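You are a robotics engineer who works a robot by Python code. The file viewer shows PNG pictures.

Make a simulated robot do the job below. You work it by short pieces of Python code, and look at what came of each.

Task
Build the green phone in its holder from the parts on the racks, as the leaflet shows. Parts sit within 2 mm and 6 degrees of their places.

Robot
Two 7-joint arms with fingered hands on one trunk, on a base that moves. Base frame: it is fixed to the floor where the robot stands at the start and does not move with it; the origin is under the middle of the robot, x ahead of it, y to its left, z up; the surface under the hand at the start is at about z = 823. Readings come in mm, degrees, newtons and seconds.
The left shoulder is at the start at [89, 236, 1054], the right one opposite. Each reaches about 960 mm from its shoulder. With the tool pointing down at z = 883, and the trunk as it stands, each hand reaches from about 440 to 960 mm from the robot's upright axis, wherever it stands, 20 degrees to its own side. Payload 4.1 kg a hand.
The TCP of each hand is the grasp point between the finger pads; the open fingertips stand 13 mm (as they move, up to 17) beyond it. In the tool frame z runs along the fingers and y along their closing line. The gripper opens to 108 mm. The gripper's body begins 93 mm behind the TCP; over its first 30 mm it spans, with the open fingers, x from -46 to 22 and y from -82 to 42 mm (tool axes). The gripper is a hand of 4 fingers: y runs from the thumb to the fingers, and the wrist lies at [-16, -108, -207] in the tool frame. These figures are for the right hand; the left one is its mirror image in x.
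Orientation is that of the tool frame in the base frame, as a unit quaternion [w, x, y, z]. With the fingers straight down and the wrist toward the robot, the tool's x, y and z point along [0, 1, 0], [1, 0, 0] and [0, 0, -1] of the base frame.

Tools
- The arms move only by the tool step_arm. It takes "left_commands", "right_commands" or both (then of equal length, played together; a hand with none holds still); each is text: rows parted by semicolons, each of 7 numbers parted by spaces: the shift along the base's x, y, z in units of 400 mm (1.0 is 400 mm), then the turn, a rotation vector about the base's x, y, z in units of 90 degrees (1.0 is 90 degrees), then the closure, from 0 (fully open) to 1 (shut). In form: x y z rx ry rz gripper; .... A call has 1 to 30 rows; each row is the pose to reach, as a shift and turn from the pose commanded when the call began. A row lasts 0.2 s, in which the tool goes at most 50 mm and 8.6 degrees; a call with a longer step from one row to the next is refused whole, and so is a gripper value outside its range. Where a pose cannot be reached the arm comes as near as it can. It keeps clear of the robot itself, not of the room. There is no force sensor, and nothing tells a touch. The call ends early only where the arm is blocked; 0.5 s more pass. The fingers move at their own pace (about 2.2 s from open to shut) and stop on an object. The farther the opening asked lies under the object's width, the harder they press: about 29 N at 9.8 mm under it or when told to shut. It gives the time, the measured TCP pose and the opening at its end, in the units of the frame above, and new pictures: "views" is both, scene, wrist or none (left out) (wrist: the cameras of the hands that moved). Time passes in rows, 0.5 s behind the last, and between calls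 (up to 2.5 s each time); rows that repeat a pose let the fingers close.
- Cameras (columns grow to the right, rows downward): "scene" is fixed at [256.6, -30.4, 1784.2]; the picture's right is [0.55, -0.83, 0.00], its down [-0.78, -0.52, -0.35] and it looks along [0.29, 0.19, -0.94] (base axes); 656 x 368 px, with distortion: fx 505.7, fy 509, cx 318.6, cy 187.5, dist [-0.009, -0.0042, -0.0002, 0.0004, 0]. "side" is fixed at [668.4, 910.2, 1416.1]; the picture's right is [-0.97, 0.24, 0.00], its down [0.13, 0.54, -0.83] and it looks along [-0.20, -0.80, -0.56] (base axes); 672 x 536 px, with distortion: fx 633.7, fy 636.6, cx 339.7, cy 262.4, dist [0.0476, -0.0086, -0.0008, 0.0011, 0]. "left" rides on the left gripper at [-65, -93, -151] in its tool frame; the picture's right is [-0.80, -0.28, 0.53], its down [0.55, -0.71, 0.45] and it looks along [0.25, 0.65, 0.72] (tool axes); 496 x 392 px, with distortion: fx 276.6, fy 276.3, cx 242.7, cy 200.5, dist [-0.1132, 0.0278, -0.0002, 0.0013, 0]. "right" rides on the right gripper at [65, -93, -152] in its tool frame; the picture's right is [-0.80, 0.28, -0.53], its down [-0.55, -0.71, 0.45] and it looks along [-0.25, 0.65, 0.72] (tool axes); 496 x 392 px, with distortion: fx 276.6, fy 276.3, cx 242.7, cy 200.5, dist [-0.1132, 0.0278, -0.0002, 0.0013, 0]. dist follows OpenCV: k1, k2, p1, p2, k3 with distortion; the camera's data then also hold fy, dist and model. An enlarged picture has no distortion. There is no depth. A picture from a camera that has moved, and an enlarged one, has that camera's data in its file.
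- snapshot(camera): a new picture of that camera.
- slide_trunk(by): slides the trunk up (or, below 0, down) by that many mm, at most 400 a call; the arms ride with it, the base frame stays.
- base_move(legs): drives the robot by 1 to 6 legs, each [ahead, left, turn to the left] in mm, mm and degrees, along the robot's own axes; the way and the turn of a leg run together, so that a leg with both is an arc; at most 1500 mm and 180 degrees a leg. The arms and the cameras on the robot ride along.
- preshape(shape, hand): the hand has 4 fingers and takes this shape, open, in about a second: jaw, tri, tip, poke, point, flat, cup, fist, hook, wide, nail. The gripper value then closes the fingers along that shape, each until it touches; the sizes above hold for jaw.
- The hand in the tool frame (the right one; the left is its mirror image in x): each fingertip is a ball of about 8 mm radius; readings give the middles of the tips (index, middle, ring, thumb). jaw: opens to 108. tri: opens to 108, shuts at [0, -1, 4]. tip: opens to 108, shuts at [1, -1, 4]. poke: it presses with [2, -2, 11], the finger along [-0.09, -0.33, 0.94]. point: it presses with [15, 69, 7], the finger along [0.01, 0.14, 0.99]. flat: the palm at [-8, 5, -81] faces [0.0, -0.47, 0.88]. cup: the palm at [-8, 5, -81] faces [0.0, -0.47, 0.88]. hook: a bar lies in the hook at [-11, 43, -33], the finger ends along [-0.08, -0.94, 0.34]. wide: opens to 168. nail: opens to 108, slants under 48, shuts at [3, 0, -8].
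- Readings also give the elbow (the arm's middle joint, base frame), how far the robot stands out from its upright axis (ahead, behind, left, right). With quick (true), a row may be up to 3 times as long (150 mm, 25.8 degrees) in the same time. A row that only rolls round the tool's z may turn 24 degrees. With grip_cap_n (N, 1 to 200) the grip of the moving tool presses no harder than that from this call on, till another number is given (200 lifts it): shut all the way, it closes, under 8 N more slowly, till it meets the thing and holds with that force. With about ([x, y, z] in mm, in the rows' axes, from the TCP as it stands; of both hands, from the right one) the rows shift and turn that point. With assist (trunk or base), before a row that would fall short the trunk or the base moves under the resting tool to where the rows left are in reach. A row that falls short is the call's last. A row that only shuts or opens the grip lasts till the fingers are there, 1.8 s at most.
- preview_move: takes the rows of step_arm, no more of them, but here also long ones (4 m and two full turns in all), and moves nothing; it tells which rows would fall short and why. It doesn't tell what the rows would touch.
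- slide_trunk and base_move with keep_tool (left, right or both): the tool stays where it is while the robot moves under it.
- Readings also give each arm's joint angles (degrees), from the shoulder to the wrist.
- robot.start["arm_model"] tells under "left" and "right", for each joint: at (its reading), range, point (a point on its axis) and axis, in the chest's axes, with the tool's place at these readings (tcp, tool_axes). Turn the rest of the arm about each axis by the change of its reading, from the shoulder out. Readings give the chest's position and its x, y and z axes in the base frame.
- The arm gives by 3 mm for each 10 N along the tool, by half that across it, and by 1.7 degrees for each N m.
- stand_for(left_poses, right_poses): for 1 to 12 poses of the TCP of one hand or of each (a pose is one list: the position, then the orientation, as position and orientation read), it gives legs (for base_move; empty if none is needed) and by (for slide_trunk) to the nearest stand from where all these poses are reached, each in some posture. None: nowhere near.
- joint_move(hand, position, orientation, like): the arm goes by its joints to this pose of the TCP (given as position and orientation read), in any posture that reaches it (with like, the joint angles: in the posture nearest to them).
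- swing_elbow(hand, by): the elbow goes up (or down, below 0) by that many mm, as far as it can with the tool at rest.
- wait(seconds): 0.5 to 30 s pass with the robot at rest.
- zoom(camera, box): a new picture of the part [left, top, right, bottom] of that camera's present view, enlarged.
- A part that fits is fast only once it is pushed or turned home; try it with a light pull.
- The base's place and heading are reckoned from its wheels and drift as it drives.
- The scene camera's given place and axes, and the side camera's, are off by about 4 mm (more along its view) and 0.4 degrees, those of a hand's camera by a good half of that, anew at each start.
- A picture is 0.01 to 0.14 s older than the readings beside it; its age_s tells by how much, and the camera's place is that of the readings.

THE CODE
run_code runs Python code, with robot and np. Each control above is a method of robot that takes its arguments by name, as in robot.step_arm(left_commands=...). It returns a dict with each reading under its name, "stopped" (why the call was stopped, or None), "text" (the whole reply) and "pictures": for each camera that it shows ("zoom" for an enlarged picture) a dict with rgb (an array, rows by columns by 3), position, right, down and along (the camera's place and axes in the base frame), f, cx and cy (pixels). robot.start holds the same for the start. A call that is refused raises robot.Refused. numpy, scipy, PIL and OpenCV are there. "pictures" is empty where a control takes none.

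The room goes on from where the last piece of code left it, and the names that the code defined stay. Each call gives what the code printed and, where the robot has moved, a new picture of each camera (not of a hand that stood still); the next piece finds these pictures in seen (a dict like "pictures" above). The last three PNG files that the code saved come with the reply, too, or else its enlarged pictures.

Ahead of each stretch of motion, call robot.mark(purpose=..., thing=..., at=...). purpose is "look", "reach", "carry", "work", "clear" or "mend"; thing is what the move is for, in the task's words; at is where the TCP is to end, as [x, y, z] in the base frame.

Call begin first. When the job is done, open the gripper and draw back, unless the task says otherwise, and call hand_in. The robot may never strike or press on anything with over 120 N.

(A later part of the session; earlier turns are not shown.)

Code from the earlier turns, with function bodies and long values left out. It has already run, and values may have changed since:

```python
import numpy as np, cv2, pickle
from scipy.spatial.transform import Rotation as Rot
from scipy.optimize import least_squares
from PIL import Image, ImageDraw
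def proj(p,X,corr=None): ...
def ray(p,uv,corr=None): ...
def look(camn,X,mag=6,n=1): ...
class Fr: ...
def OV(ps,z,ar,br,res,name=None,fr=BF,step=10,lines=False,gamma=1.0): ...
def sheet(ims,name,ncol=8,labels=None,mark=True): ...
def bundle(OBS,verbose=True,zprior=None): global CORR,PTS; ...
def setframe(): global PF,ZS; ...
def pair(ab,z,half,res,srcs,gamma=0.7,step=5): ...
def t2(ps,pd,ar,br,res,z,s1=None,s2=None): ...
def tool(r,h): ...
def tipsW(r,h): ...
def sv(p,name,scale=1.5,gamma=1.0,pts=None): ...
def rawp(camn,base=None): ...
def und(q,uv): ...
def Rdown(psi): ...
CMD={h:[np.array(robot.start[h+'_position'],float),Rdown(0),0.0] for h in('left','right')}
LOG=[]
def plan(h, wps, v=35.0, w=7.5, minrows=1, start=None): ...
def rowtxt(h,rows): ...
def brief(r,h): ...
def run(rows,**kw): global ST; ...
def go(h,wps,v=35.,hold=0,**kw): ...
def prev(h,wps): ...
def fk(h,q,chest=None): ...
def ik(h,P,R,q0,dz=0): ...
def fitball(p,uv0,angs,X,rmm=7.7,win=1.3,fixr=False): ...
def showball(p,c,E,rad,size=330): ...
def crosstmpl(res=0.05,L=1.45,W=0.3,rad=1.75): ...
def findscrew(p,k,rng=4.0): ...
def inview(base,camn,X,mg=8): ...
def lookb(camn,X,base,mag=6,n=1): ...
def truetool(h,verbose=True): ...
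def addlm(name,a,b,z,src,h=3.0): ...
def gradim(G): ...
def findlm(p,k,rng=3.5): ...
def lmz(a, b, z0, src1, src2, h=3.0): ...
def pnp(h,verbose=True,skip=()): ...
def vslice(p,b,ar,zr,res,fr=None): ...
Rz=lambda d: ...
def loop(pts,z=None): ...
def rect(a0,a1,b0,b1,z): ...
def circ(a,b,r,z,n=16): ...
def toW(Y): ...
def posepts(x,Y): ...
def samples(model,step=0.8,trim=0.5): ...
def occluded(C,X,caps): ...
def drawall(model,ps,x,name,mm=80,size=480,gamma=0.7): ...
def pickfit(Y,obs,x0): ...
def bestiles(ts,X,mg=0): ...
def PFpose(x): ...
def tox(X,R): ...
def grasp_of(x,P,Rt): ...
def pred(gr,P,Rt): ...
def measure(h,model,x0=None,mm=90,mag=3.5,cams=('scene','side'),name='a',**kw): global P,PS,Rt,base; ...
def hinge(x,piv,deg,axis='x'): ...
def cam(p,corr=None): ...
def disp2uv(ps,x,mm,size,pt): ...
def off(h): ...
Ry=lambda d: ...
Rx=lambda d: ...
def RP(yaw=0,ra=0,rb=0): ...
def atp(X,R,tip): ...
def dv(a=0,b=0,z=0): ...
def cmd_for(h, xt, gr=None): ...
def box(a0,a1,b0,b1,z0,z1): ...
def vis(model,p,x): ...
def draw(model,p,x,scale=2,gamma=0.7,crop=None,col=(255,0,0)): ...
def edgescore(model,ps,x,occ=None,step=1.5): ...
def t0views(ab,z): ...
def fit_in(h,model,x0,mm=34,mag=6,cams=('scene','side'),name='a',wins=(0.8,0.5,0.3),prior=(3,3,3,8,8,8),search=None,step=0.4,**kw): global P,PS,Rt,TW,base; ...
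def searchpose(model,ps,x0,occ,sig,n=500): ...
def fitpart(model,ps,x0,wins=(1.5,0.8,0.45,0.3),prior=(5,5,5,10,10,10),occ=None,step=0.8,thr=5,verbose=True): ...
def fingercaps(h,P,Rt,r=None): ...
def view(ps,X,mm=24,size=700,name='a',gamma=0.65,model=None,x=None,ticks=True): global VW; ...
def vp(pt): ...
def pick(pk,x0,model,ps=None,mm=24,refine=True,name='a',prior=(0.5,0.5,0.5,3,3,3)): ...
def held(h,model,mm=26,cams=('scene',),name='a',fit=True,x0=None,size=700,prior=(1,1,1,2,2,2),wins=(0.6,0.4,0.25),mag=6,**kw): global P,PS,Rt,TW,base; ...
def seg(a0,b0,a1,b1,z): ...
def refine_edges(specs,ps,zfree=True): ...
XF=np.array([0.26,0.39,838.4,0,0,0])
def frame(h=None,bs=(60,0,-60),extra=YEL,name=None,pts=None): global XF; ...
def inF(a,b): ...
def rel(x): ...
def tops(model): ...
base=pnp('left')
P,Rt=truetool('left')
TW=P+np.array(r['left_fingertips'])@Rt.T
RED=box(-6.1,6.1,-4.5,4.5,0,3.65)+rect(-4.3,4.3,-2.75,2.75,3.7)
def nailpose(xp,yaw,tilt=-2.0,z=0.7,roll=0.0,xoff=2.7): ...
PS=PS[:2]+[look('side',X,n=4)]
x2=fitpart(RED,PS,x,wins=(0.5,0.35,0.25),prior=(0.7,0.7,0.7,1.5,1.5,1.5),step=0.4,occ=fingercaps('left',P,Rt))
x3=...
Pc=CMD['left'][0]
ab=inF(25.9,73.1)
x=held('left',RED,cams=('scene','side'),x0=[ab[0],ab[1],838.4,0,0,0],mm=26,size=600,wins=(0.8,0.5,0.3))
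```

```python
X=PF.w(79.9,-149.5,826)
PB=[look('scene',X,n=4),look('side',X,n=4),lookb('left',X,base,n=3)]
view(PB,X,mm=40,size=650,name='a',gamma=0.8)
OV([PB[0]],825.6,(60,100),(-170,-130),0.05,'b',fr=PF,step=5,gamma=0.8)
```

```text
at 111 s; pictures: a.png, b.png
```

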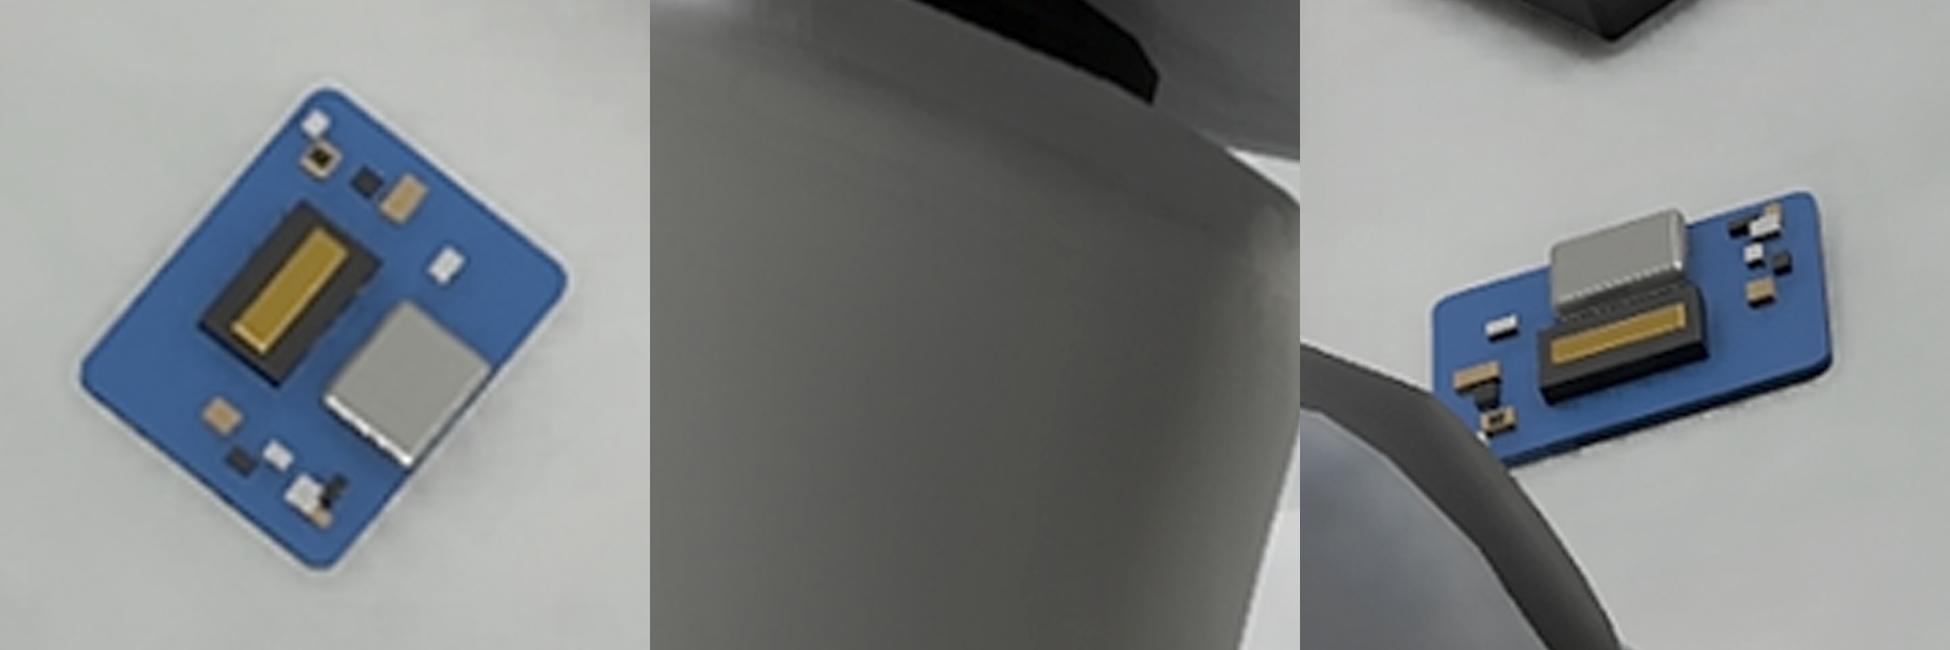

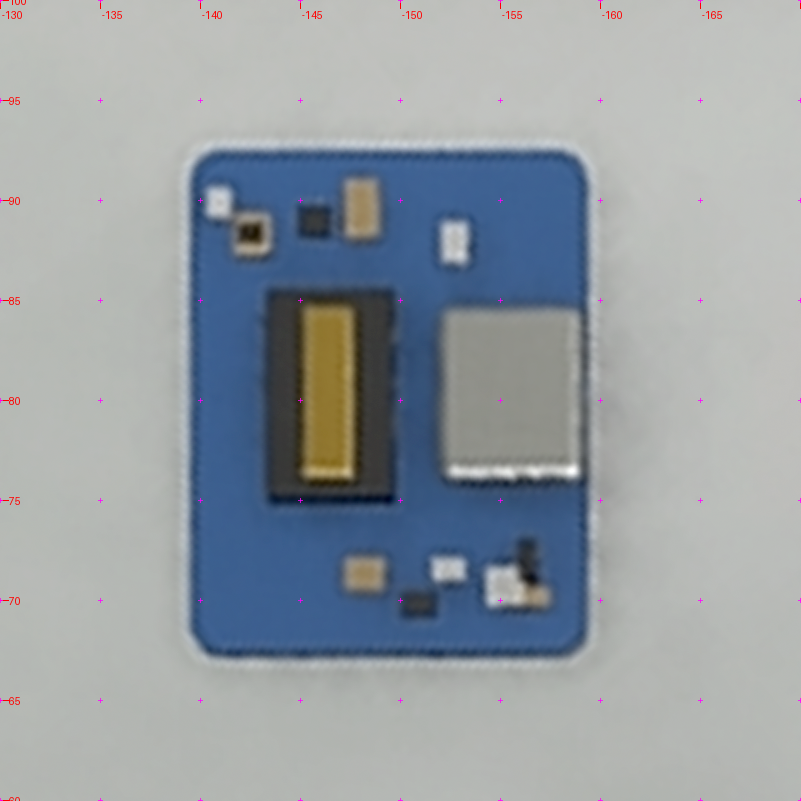

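```python
def tv(*pts):
    obs=[vp(q) for q in pts]
    def f(X): return np.concatenate([(proj(p,X)-uv)*np.linalg.norm(X-p['position'])/p['f'] for p,uv in obs])
    s=least_squares(f,PF.w(0,0,830)); print(PF.l(s.x),'z %.2f'%s.x[2],'res %.2f'%np.abs(s.fun).max()); return s.x
tv((321,225),(1549,343)); tv((349,247),(1549,338));tv((232,328),(1686,326)); tv((262,353),(1682,303))
tv((302,199),(1543,377)); tv((198,322),(1706,339))
tv((410,300),(1557,303));tv((491,365),(1551,243)); tv((410,460),(1680,208)); tv((325,397),(1686,262))
tv((446,264),(1501,324)); tv((221,414),(1761,288))
```

```text
[  83.9  -145.64] z 828.58 res 0.08
[  84.21 -147.72] z 827.68 res 0.06
[  75.66 -145.41] z 827.18 res 0.01
[  75.67 -147.81] z 827.30 res 0.09
[  84.71 -143.6 ] z 827.71 res 0.11
[  74.56 -143.56] z 827.07 res 0.08
[  84.03 -152.61] z 826.97 res 0.19
[  84.03 -159.01] z 827.30 res 0.05
[  75.83 -158.97] z 827.15 res 0.25
[  75.62 -152.51] z 827.22 res 0.23
[  87.66 -152.8 ] z 826.53 res 0.00
[  71.03 -148.24] z 826.54 res 0.06
at 111 s; pictures: none, as the robot has not moved
```

```python
BLUE=box(-12.65,12.65,-9.95,9.95,0,0.9)+[(A,B,None) for A,B in rect(-5.1,5.1,-0.4,6.0,2.4)+rect(-4.25,4.25,1.65,4.15,2.55)+rect(-4.25,4.25,-9.6,-2.9,2.4)]
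XB=fitpart(BLUE,[PB[0],PB[2]]+t0views((79.8,-149.5),826)[1:],[79.8,-149.5,824.8,0,0,0],wins=(0.6,0.4,0.25),prior=(1,1,0.1,0.1,0.1,2),step=0.4)
view([PB[0],PB[2]],X,mm=40,size=650,name='a',gamma=0.8,model=BLUE,x=XB)
for r in LOG:
    t=np.array(r['left_fingertips'])
    if t[1,2]<-30: print('%.1f'%r['time'] if 'time' in r else '',r['left_opening'],t[0],t[3])
```

```text
pose [  79.92 -149.46  824.74    0.06    0.01    0.06] n [493, 436, 431] inl 0.96
 31.7 [-1.  23.6 -7.7] [ -0.5 -24.1  -9.1]
 20.0 [-2.3 17.7 -7.5] [ -1.5 -17.   -9.2]
 20.0 [-2.3 17.7 -7.5] [ -0.9 -17.9  -8.2]
 0.0 [-4.1  5.8 -8.5] [-3.2 -5.5 -9.5]
 25.6 [-1.1 21.6 -7.4] [ -0.2 -22.7  -8.6]
 26.1 [-1.1 21.6 -7.4] [ -0.2 -22.7  -8.6]
 35.4 [-1.4 24.4 -8. ] [  1.1 -25.7  -8.1]
 14.9 [-2.4 15.8 -6.8] [ -1.1 -15.8  -9.1]
 34.8 [-0.8 26.1 -6.4] [  0.4 -25.8  -8.9]
 28.2 [-0.1 22.6 -8.1] [  0.3 -22.4  -8.5]
 27.4 [-1.9 21.3 -8.2] [  0.3 -22.4  -8.5]
 15.2 [-2.1 16.9 -7.1] [ -1.  -15.8  -9.2]
 15.8 [-2.  16.2 -7.1] [ -1.  -15.8  -9.2]
 10.9 [-1.6 12.5 -6.6] [ -0.8 -14.1  -9.6]
 11.7 [-2.9 13.  -6.7] [ -0.8 -14.1  -9.6]
 5.0 [-3.   9.2 -8.6] [ -2.4 -10.8  -8.8]
 4.5 [-2.2  9.  -6.9] [ -2.4 -10.8  -8.8]
 2.2 [-3.1 10.3 -5.3] [ -2.1 -10.5  -8.9]
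 2.2 [-3.4  9.5 -7. ] [ -2. -11.  -9.]
 2.5 [-3.4  9.5 -7. ] [ -2. -11.  -9.]
 2.9 [-3.4  9.5 -7. ] [ -2. -11.  -9.]
 10.4 [-2.3 13.5 -7. ] [ -0.9 -13.5  -7.7]
 12.9 [-2.4 15.2 -7.2] [ -0.6 -15.2  -8.7]
 9.0 [-2.9 11.5 -7.3] [ -2.6 -12.2  -9.3]
 6.8 [-2.8 11.4 -7. ] [ -2.5 -10.9  -8.5]
 5.5 [-2.4 10.7 -6.9] [ -1.6 -10.9  -8.4]
 5.5 [-2.4 10.7 -6.9] [ -1.6 -10.9  -8.4]
 13.7 [-2.  16.  -7.4] [ -1.3 -16.3  -8. ]
 13.9 [-2.  16.  -7.4] [ -1.3 -16.3  -8. ]
 14.2 [-2.8 14.8 -7.8] [ -1.3 -16.3  -8. ]
 22.2 [-1.9 17.9 -8.2] [ -0.7 -19.1  -9.3]
 10.2 [-2.2 13.1 -7.2] [ -0.5 -14.1  -9.5]
 7.5 [-3.6  9.8 -7.5] [ -2.1 -10.5 -10.1]
 2.9 [-2.8  8.4 -6.6] [ -1.6 -10.2  -8.8]
 2.9 [-2.8  8.4 -6.6] [ -1.6 -10.2  -8.8]
 3.3 [-2.8  8.4 -6.6] [ -1.6 -10.2  -8.8]
 2.3 [-2.8  8.4 -6.6] [-1.9 -9.6 -9.3]
 7.0 [-2.9 12.1 -6.7] [ -1.9 -11.1  -8.2]
at 111 s; pictures: a.png
```

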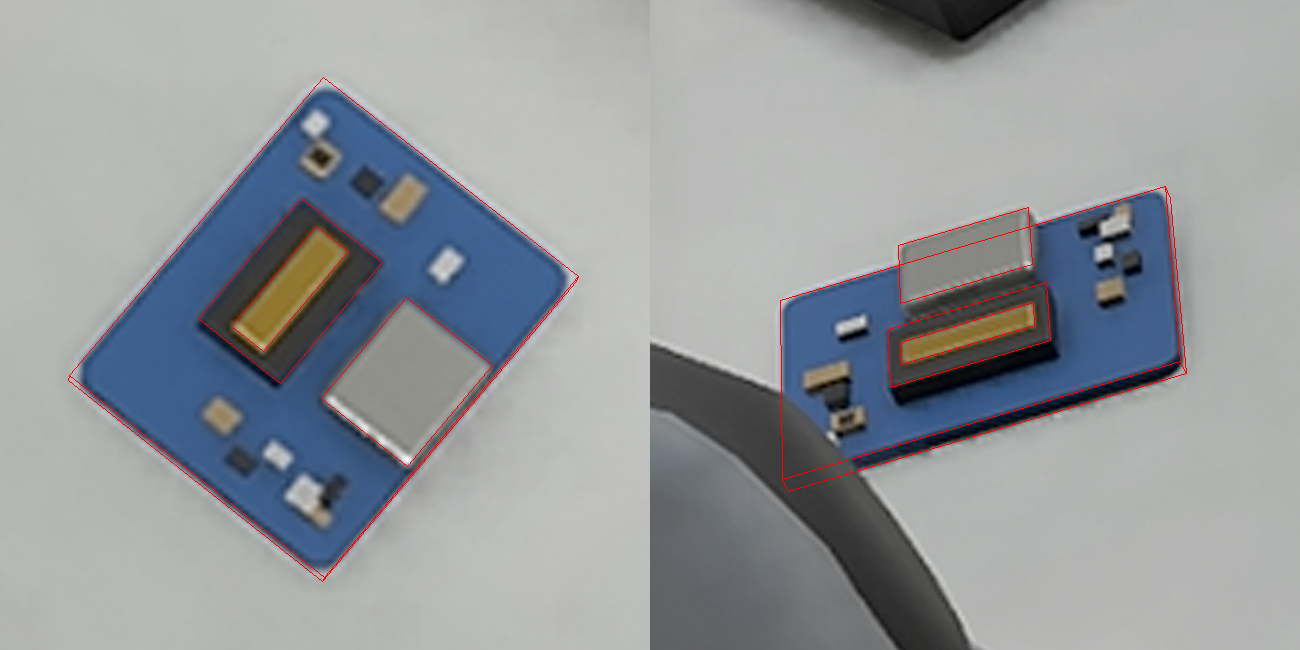

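```python
Pc=CMD['left'][0]
Pp=Pc+dv(-3.2,7.0,-9.6)
robot.mark(purpose='work',thing='red part',at=[float(v) for v in Pp])
go('left',[(Pc+dv(-3.2,7.0,-2),None,None,8),(Pp,None,None,2.6)],hold=0,grip_cap_n=5)
base=pnp('left');P,Rt=truetool('left')
Tg,Rg=nailpose(XB,0,tilt=-1.2,z=0.5,roll=0,xoff=2.3)
robot.mark(purpose='reach',thing='blue board',at=[float(v) for v in Tg])
Ph=Tg+dv(1.5,0,9)
Pa=Pp+dv(0,0,22)
Rmid=Rot.from_rotvec(Rot.from_matrix(Rg@CMD['left'][1].T).as_rotvec()*0.85).as_matrix()@CMD['left'][1]
go('left',[(Pp+dv(0,0,8),None,None,8),(Pa,None,None,14),(Ph+dv(-3,25,35),Rmid,0.74,30),(Ph+dv(0,0,8),Rg,0.73,18),(Ph,None,None,4)],hold=0)
x=held('left',BLUE,x0=XB,mm=50)
print('err',PF.l(P)-PF.l(Tg),P[2]-Tg[2])
```

```text
left t 112.7 stop None P [547.4 275.4 843.3] PF [26.96 79.36] dP [-0.3  -2.1   2.54] dR [ 0.07 -0.   -0.24] open 7.2 g 0.940 tips [-3.4, 11.3, -8.0] [-1.9, -11.1, -8.2]
pnp ['S1', 'S10', 'S2', 'S4', 'S8', 'S9', 'tx1', 'tx2', 'tx3', 'ls1', 'ls2', 'ls3', 'ls4', 'ls5', 'ls6', 'H1', 'po4', 'sp1', 'sp3', 'sp4', 'po5'] res 0.19 corr [0.09 0.08 0.01] [ 0.92 -1.89  0.01]
true TCP PF [25.34 80.63] z 842.71 minus cmd (a,b,z) [-1.66 -0.86] 1.95 dR [-0.11 -0.07 -0.19]
left t 117.0 stop None P [571.   43.  835.1] PF [  79.79 -148.18] dP [-1.05 -0.89  0.88] dR [-0.01 -0.02  0.22] open 27.0 g 0.730 tips [-1.3, 21.7, -6.5] [0.1, -23.4, -8.7]
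pnp ['S8', 'ts3', 'ls1', 'ls2', 'ls3', 'ls5', 'ls6', 'po2', 'po4', 'sp1', 'sp2', 'sp3', 'sp4'] res 0.12 corr [ 0.12  0.08 -0.07] [ 1.13 -0.71 -1.08]
true TCP PF [  78.35 -147.55] z 833.74 minus cmd (a,b,z) [-2.37 -0.39] -0.48 dR [0.04 0.04 0.18]
pred [  79.92 -149.46  824.74    0.06    0.01    0.06]
pose [  80.38 -149.14  824.13    0.13    0.11    0.14] n [375, 0] inl 0.93
tips [  99.92 -148.79] 840.7 [  54.78 -147.53] 842.0
err [-0.87 -0.39] 8.517679448672311
at 117 s; pictures: scene, left, side, a.png
```

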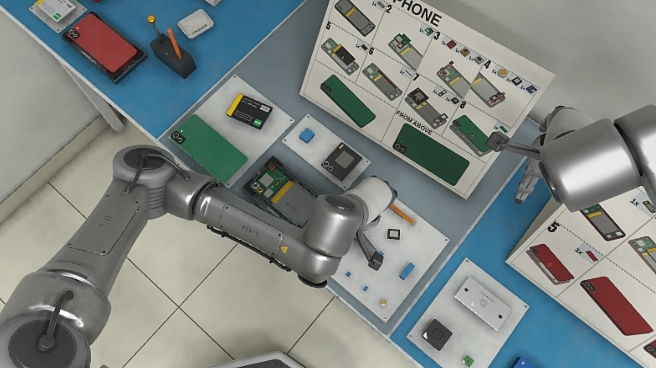

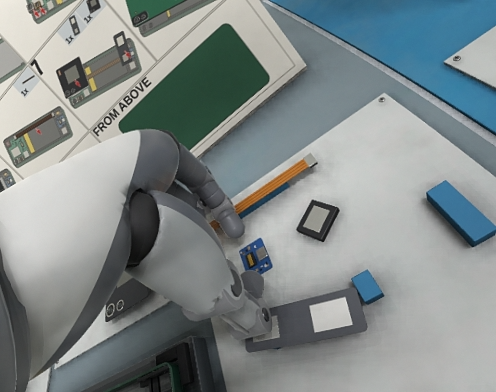

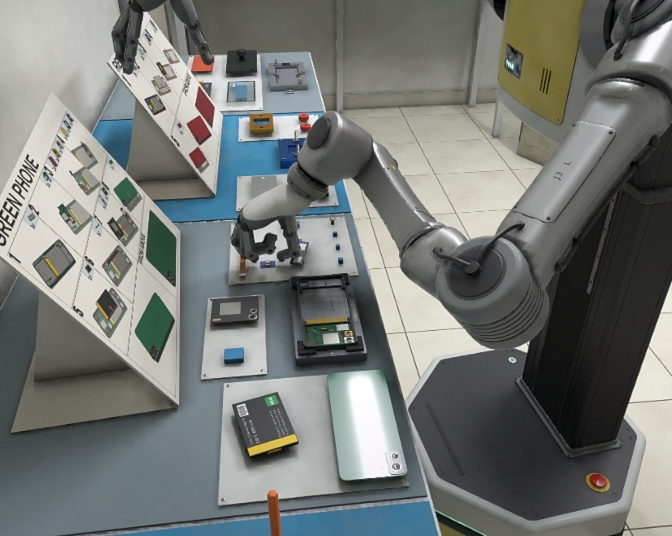

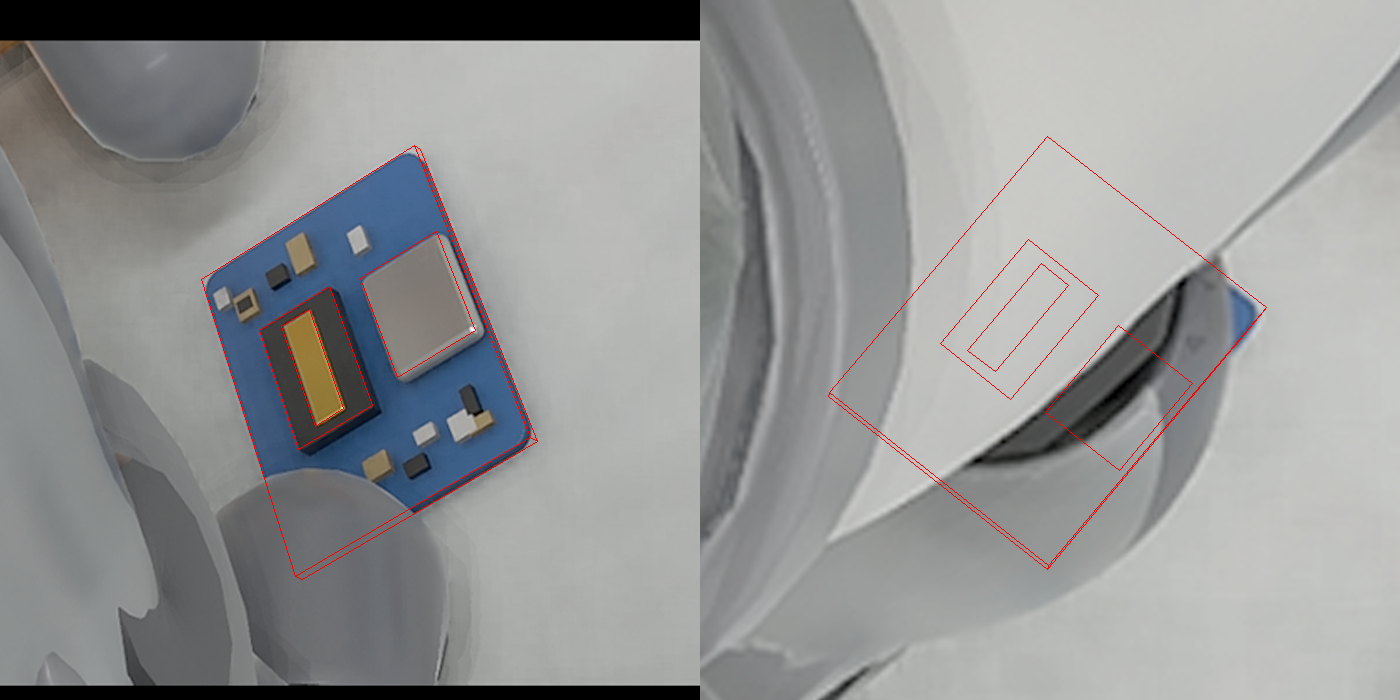

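```python
p1=look('side',PF.w(78,-148,845),n=3)
p2=lookb('left',PF.w(45,-148,838),base,mag=4,n=2)
p3=lookb('left',PF.w(108,-148,838),base,mag=4,n=2)
sv(p1,'a',scale=2,gamma=0.8,pts=[TW[0],TW[3]])
Image.fromarray(np.hstack([sv(p2,None,1.5,0.8),sv(p3,None,1.5,0.8)])).save('b.png')
```

```text
at 117 s; pictures: a.png, b.png
```

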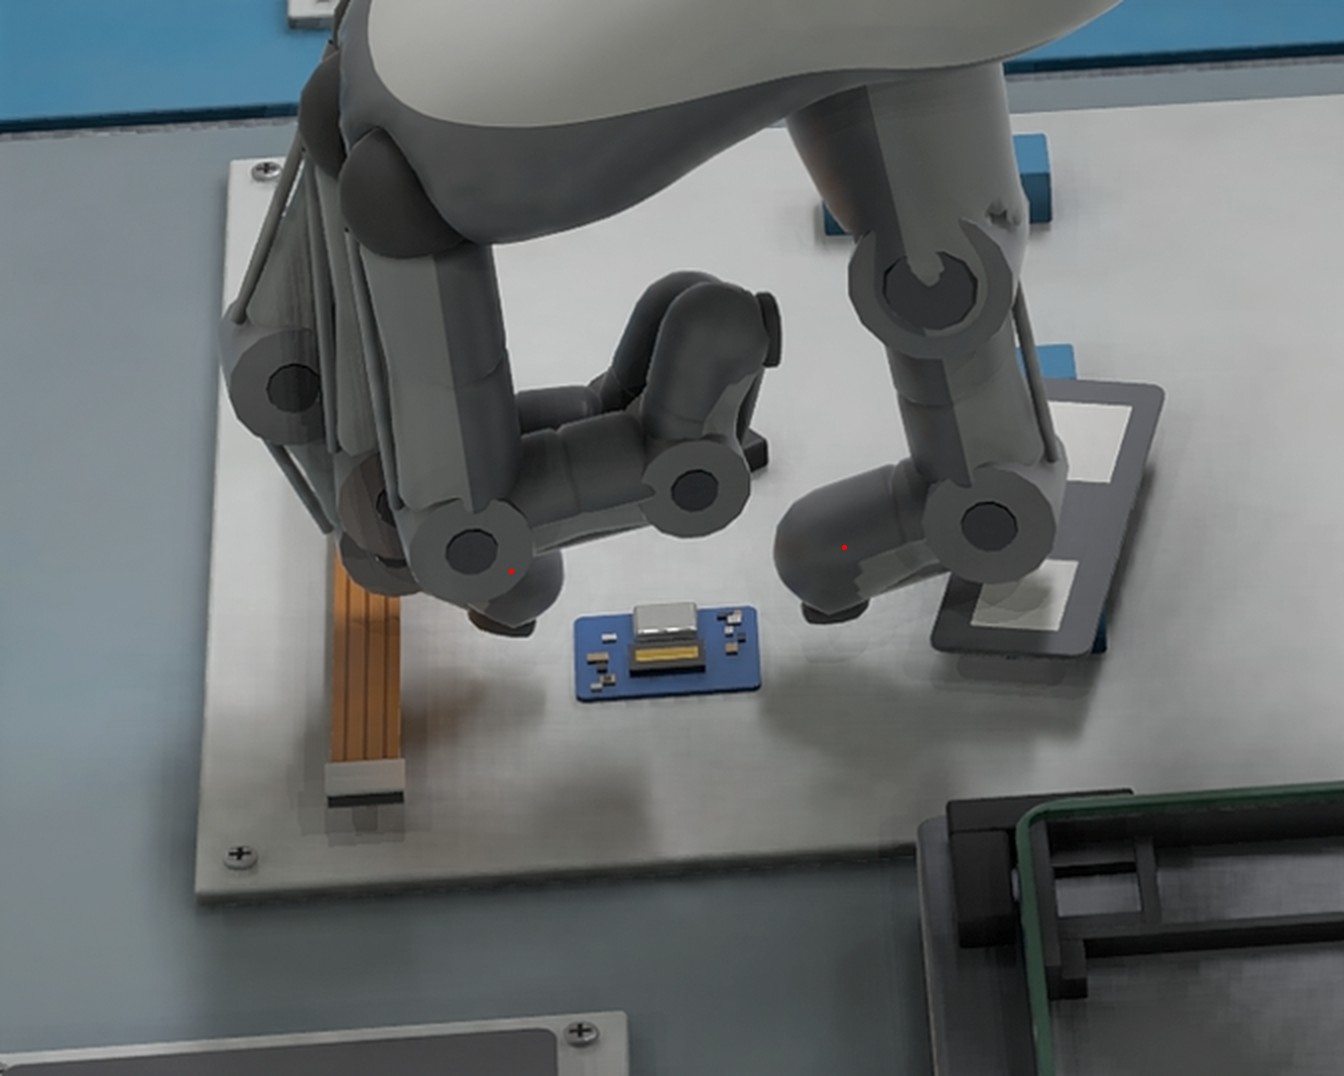

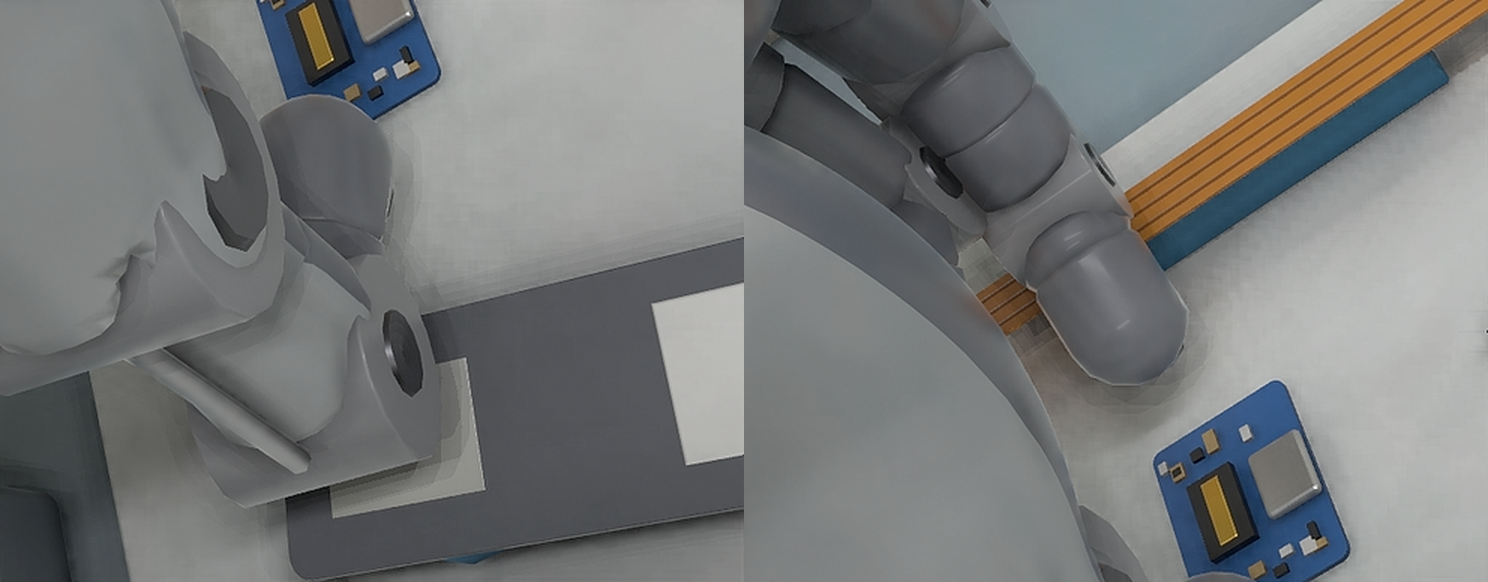

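```python
def kn(uv1,pw,uv2,b0):
    C1,d1=ray(p1,np.array(uv1)); C2,d2=ray(pw,np.array(uv2))
    def f(v):
        A=PF.w(v[0],b0+v[2],v[1]); B=PF.w(v[0],b0-v[2],v[1])
        return np.r_[np.cross(A-C1,d1),np.cross(B-C2,d2),(v[2]-9)*0.01]
    s=least_squares(f,[50,850,9]); return s.x,np.abs(s.fun).max()
print('thumb knuckle',kn((988.5/2,525/2),p2,(404/1.5,352/1.5),-147.3))
print('index knuckle',kn((381/2,560/2),p3,((1098-744)/1.5,165/1.5),-148.5))
for nm,uv,b in(('thumb disc centre',(988.5,525),-147.3+9),('index disc centre?',(385,555),-148.5+8),('thumb nail tip',(803,615),-147.5),('thumb nail low',(830,622),-147.5+3),('index nail tip',(535,630),-148.8),('index nail low',(515,636),-148.8+3)):
    C1,d1=ray(p1,np.array(uv)/2); n=dv(0,1,0); t=(PF.w(0,b,0)-C1)@n/(d1@n); Y=C1+t*d1; print(nm,PF.l(Y),Y[2])
R_,C_=cam(p1); print('mm per px',((TW[3]-C_)@R_[2])/p1['f']/2)
Xk=look('side',PF.w(115,-148,848),n=4); view([Xk],PF.w(112,-148,846),mm=45,size=900,name='a',gamma=0.6)
```

```text
thumb knuckle (array([ 34.53, 847.05,   5.34]), np.float64(0.8569231130533836))
index knuckle (array([116.76, 848.8 ,   7.09]), np.float64(0.16889768742251476))
thumb disc centre [  35.44 -138.3 ] 850.0589953712389
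index disc centre? [ 116.02 -140.5 ] 849.9669702559956
thumb nail tip [  60.97 -147.5 ] 831.2993800484298
thumb nail low [  57.38 -144.5 ] 831.8768839146239
index nail tip [  97.38 -148.8 ] 830.8127373803102
index nail low [ 100.02 -145.8 ] 832.0526652796259
mm per px 0.1358615466660593
at 117 s; pictures: a.png
```

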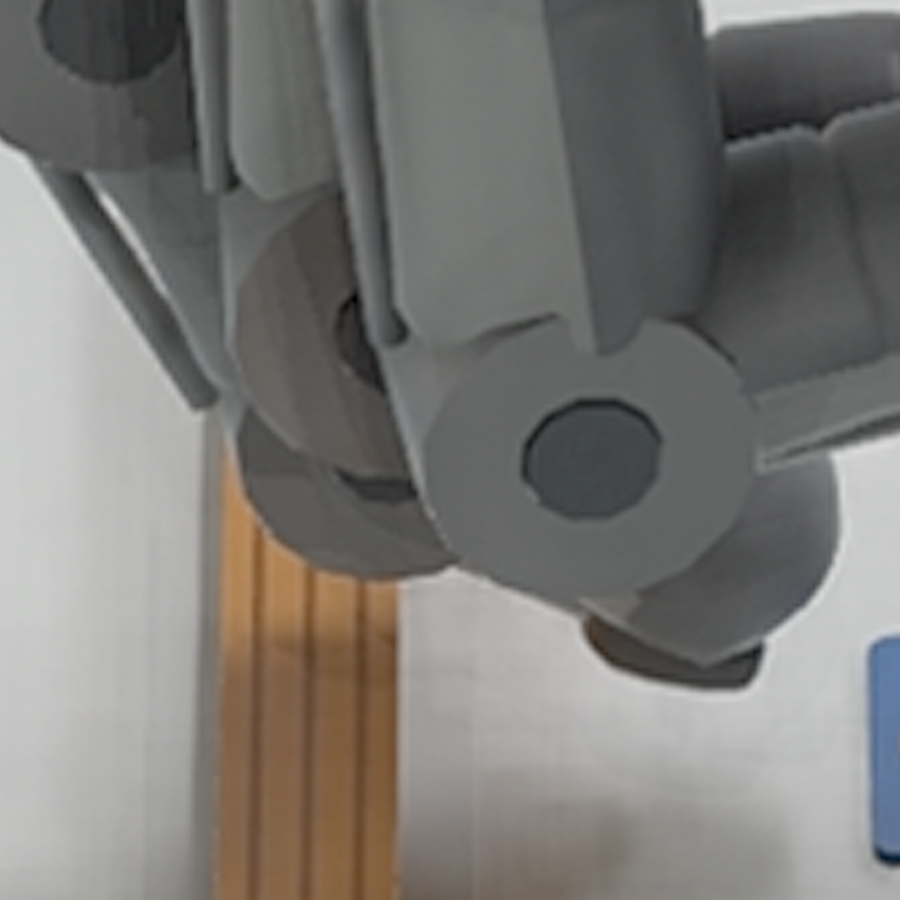

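```python
Tg,Rg=nailpose(XB,-90,tilt=-1.2,z=0.5,roll=0,xoff=2.3)
robot.mark(purpose='reach',thing='blue board',at=[float(v) for v in Tg])
Ph=Tg+dv(1.5,0,9)
R0=CMD['left'][1]; rv=Rot.from_matrix(Rg@R0.T).as_rotvec()
Rm=lambda s:Rot.from_rotvec(rv*s).as_matrix()@R0
go('left',[(Ph+dv(0,0,5),Rm(0.165),0.75,10),(Ph+dv(0,0,5),Rm(0.83),0.80,10),(Ph,Rg,0.80,4)],hold=0)
x=held('left',BLUE,x0=XB,mm=50)
print('err',PF.l(P)-PF.l(Tg),P[2]-Tg[2])
```

```text
left t 120.1 stop None P [573.4  41.3 836.2] PF [  82.39 -149.56] dP [-1.43 -0.62  1.98] dR [-0.3  -0.06  0.05] open 21.9 g 0.800 tips [-2.2, 19.1, -6.9] [0.0, -20.3, -9.3]
pnp ['H2', 'S7', 'ls1', 'ls2', 'ls3', 'ls4', 'ls5', 'ls6', 'po2', 'po4', 'sp2', 'sp3', 'sp4', 'pc1', 'po5'] res 0.20 corr [0.1  0.01 0.07] [-0.15 -0.7   0.18]
true TCP PF [  82.7  -149.04] z 834.51 minus cmd (a,b,z) [-1.02 -0.28] 0.29 dR [-0.26  0.03 -0.11]
pred [  79.92 -149.46  824.74    0.06    0.01    0.06]
pose [  79.94 -149.43  824.69    0.35   -0.17    0.19] n [376, 378] inl 0.87
tips [  80.47 -167.96] 841.9 [  82.74 -128.51] 843.3
err [ 0.48 -0.28] 9.28749858187814
at 120 s; pictures: scene, left, side, a.png
```

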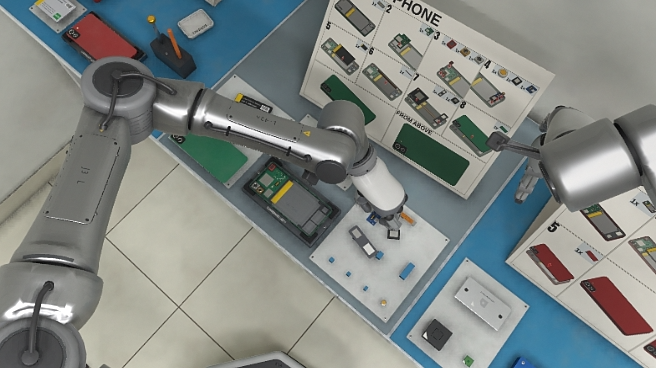

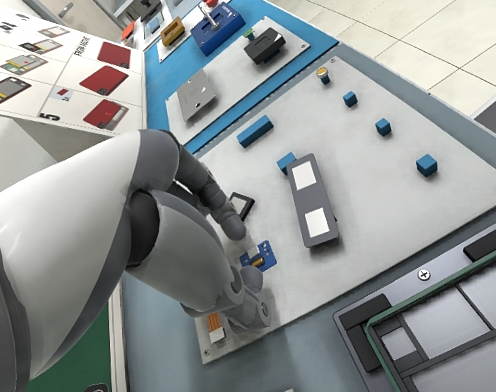

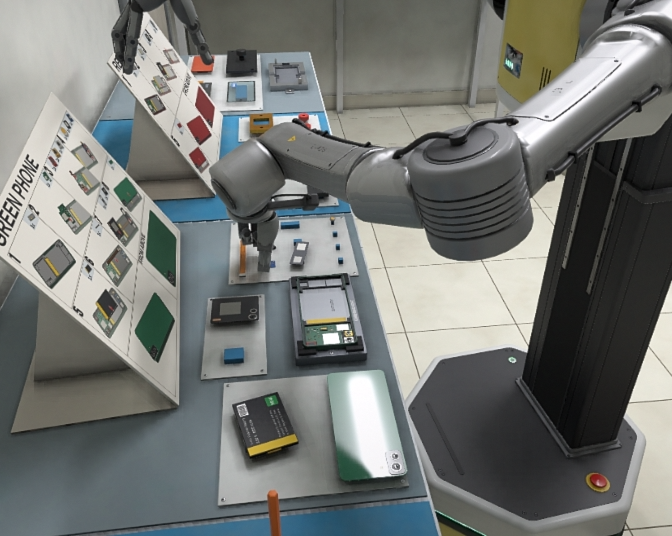

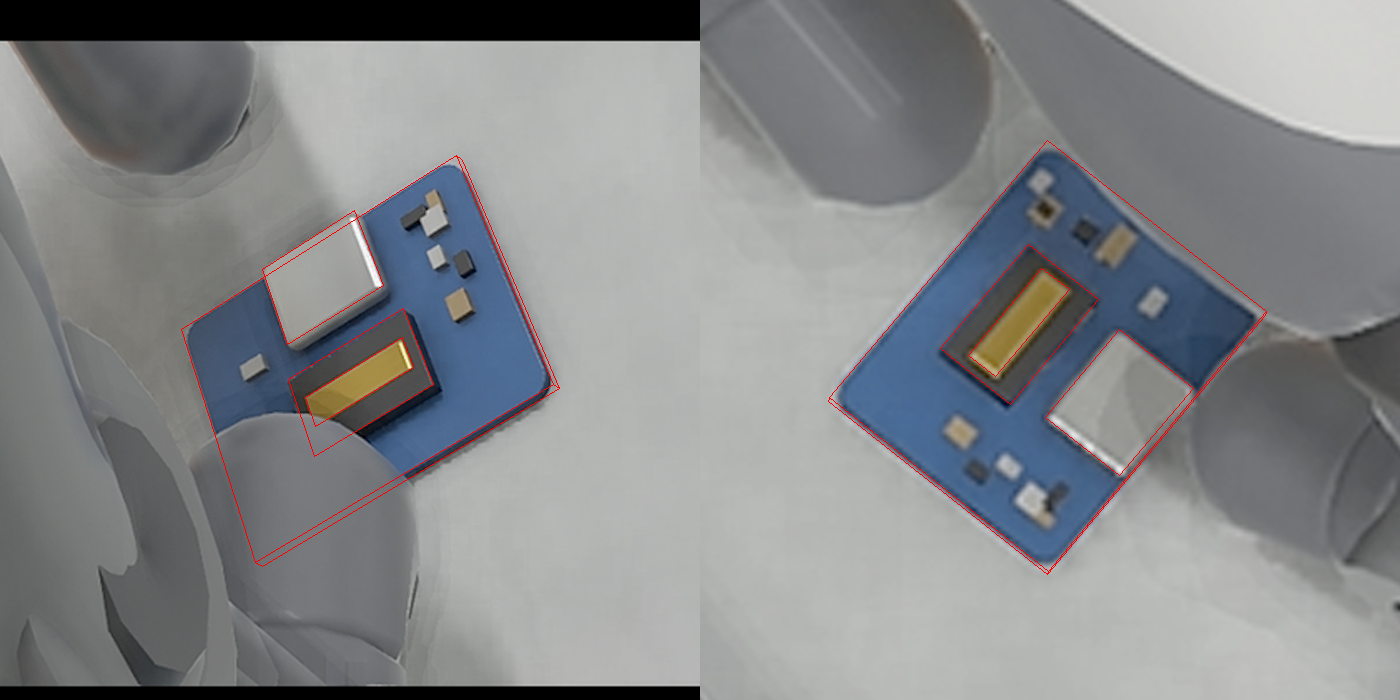

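```python
Tg,Rg=nailpose(XB,-90,tilt=-1.2,z=0.5,roll=0,xoff=1.8)
Pg=CMD['left'][0]-(P-Tg)+dv(0,0,-1.6)
go('left',[(Pg+dv(0,0,4.5),None,None,3.5),(Pg,None,None,2.3),(None,None,None),(None,None,1.0)],hold=1,grip_cap_n=5)
x=held('left',BLUE,x0=XB,mm=44,wins=(1.0,0.6,0.3),prior=(2,2,1,3,3,4))
```

```text
left t 122.0 stop None P [573.9  41.7 826.6] PF [  82.83 -149.1 ] dP [ 0.01 -0.63  3.26] dR [-0.18 -0.06  0.05] open 13.5 g 1.000 tips [-2.2, 14.7, -8.2] [-1.1, -14.7, -9.8]
pnp ['H2', 'S7', 'ls1', 'ls2', 'ls3', 'ls4', 'ls5', 'ls6', 'po2', 'po4', 'sp2', 'sp4', 'pc1', 'po5'] res 0.21 corr [ 0.03 -0.03 -0.  ] [ 0.69 -1.73  0.73]
true TCP PF [  81.79 -148.46] z 825.74 minus cmd (a,b,z) [-0.95  0.02] 2.40 dR [-0.28  0.09  0.07]
pred [  79.92 -149.46  824.74    0.06    0.01    0.06]
pose [  79.97 -149.63  824.63    0.33   -0.05   -1.  ] n [282, 282] inl 0.67
tips [  79.61 -162.94] 834.3 [  80.68 -133.51] 835.2
at 122 s; pictures: scene, left, side, a.png
```

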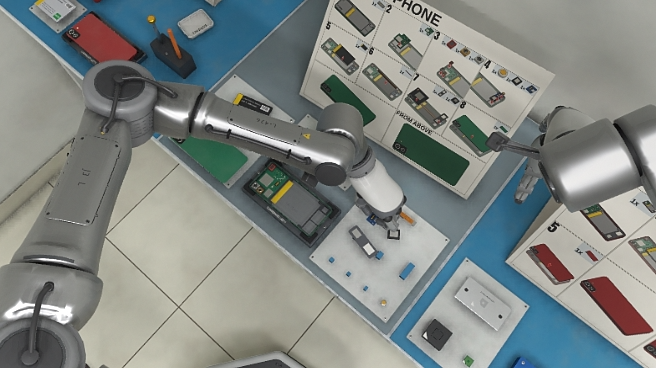

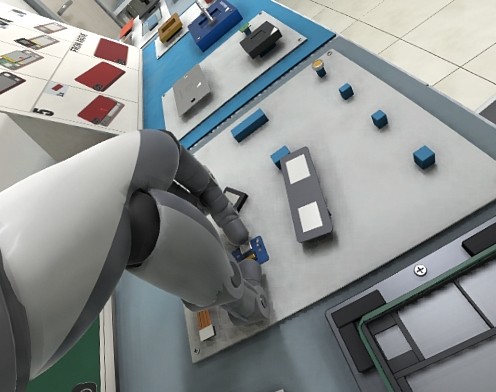

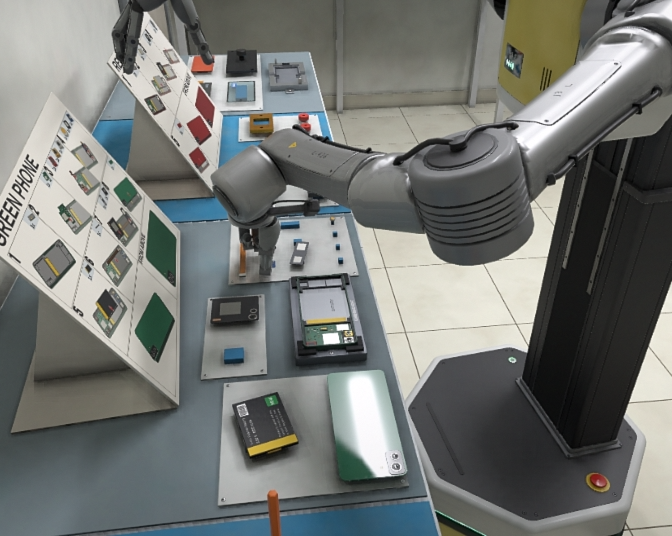

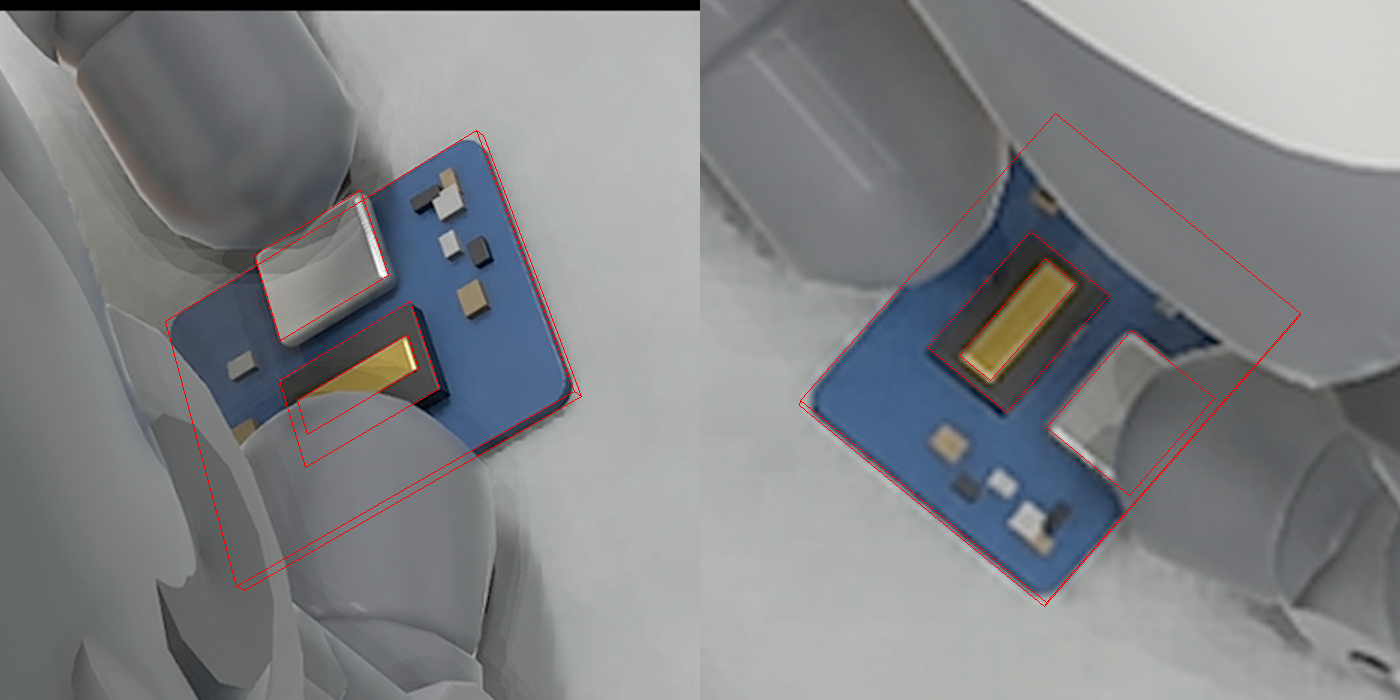

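```python
GR=grasp_of(x,P,Rt)
ab=inF(5.9,-67.85)
P0=CMD['left'][0]
robot.mark(purpose='carry',thing='blue board',at=[float(v) for v in PF.w(ab[0]+1.8,ab[1]+1,846)])
go('left',[(P0+dv(0,0,24),None,None,8),(P0+dv(-4,4,32),None,None,10)],hold=0)
x=held('left',BLUE,mm=44,wins=(1.5,1.0,0.6,0.3),prior=(2,2,3,6,10,6),cams=('scene','side'),size=600)
```

```text
left t 123.3 stop None P [570.4  47.6 856.9] PF [  78.61 -143.69] dP [-0.03  0.8   1.56] dR [-0.18 -0.06  0.16] open 14.0 g 1.000 tips [-2.4, 14.6, -8.0] [-1.1, -14.7, -9.8]
pnp ['H2', 'S10', 'S7', 'S8', 'S9', 'ls1', 'ls2', 'ls3', 'ls4', 'ls5', 'ls6', 'po2', 'po4', 'sp2', 'sp3', 'sp4', 'pc1', 'po5'] res 0.23 corr [ 0.02  0.07 -0.01] [ 0.52 -1.31  1.43]
true TCP PF [  77.71 -143.33] z 855.71 minus cmd (a,b,z) [-1.03  1.15] 0.38 dR [-0.23 -0.11  0.11]
pred [  75.9  -144.5   854.6     0.41   -0.24   -0.96]
pose [  75.7  -144.39  854.84    0.64   -2.28   -1.8 ] n [271, 284, 68] inl 0.82
tips [  75.32 -157.73] 864.1 [  76.56 -128.39] 865.1
at 123 s; pictures: scene, left, side, a.png
```

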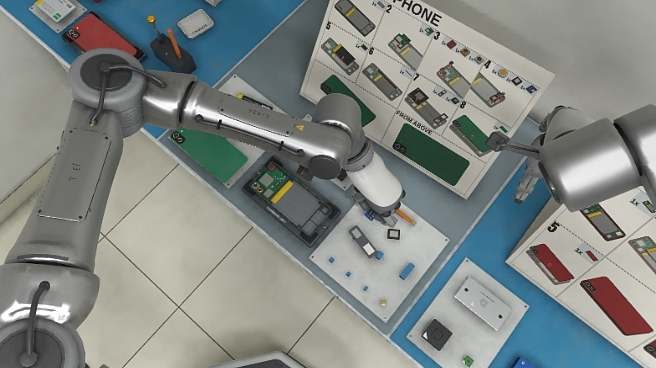

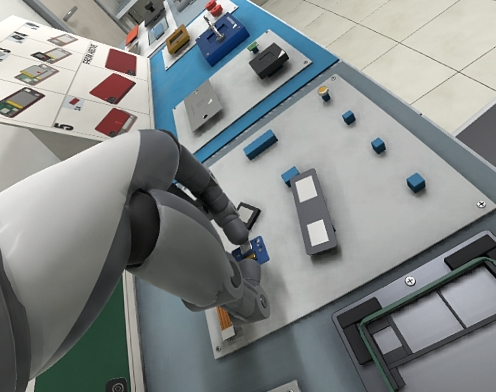

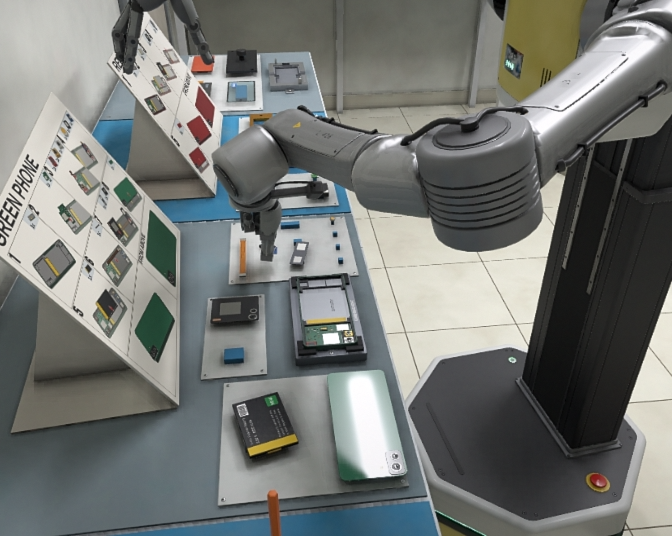

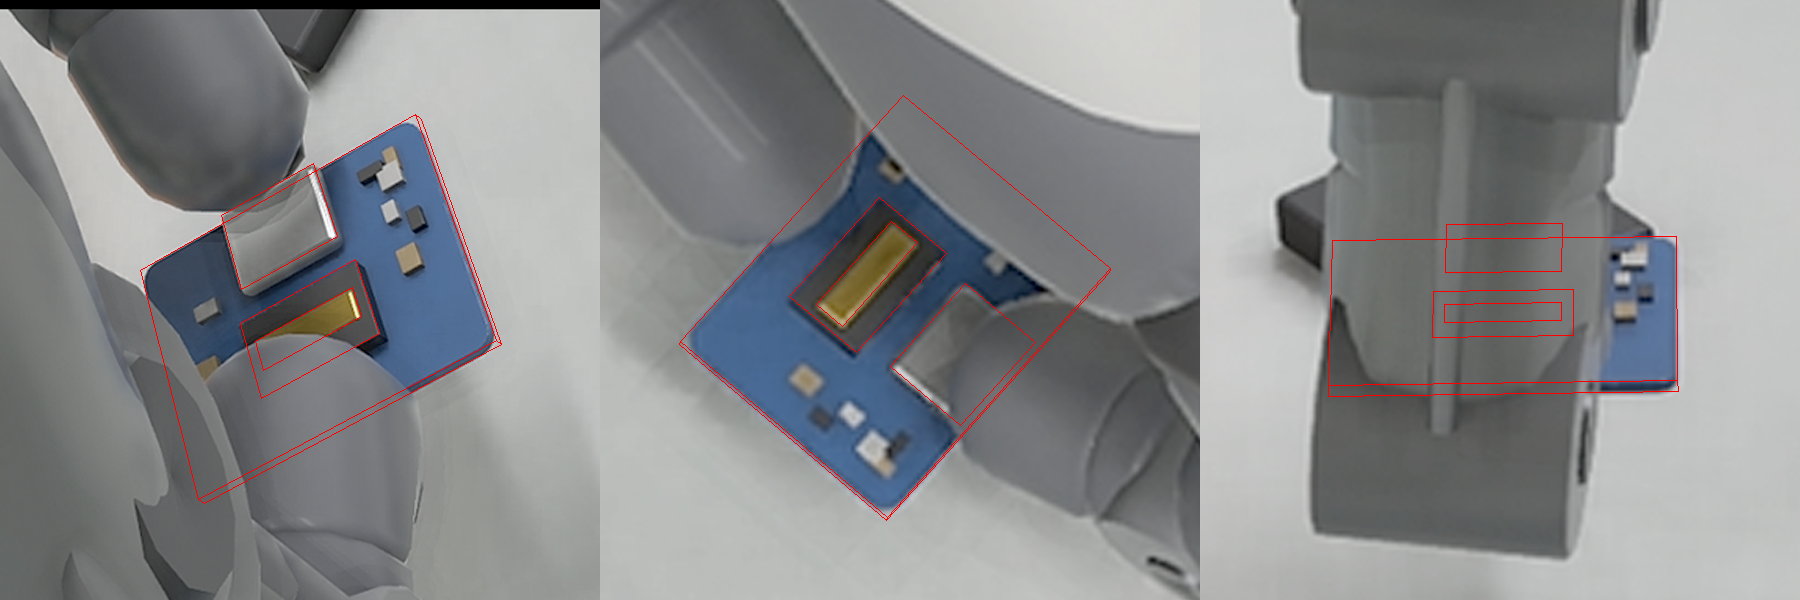

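```python
GR=grasp_of(x,P,Rt)
Pn,Rn=cmd_for('left',[ab[0],ab[1],847.0,-10,0,XF[5]])
go('left',[(Pn+dv(6,-6,11),Rn,None,22),(Pn+dv(0,0,4),None,None,6),(Pn,None,None,2.5)],hold=0)
x=held('left',BLUE,mm=44,wins=(1.0,0.6,0.3),prior=(2,2,3,6,10,6),cams=('scene','side'),size=600)
frame('left',pts=[(-25,-70),(-25,-40),(-20,-10)]); print(rel(x))
```

```text
left t 125.9 stop None P [509.3 130.8 848.1] PF [  7.47 -68.9 ] dP [-1.3  -1.23  0.91] dR [0.39 0.05 0.16] open 14.0 g 1.000 tips [-2.4, 14.6, -8.0] [-1.1, -14.7, -9.8]
pnp ['S10', 'S5', 'S6', 'S7', 'S9', 'ts2', 'ts4', 'tx1', 'tx2', 'tx3', 'ls2', 'ls3', 'ls6', 'po2', 'pc2', 'po5'] res 0.22 corr [ 0.14  0.16 -0.01] [ 1.03 -1.03 -0.3 ]
true TCP PF [  7.21 -67.26] z 847.44 minus cmd (a,b,z) [-1.4   0.25] 0.24 dR [0.3  0.01 0.21]
pred [  5.2  -68.51 846.86  -9.5    0.16   0.14]
pose [  5.4  -68.7  846.58  -9.14  -1.1    0.18] n [264, 264, 64] inl 0.80
tips [  5.67 -80.03] 858.3 [  5.95 -50.93] 854.2
pose [ -0.41   0.16 838.4   -0.    -0.     0.1 ] n [348, 486, 402, 178, 210, 123] inl 0.80
[  5.7  -68.86   8.18  -9.14  -1.1    0.09]
at 126 s; pictures: scene, left, side, a.png
```

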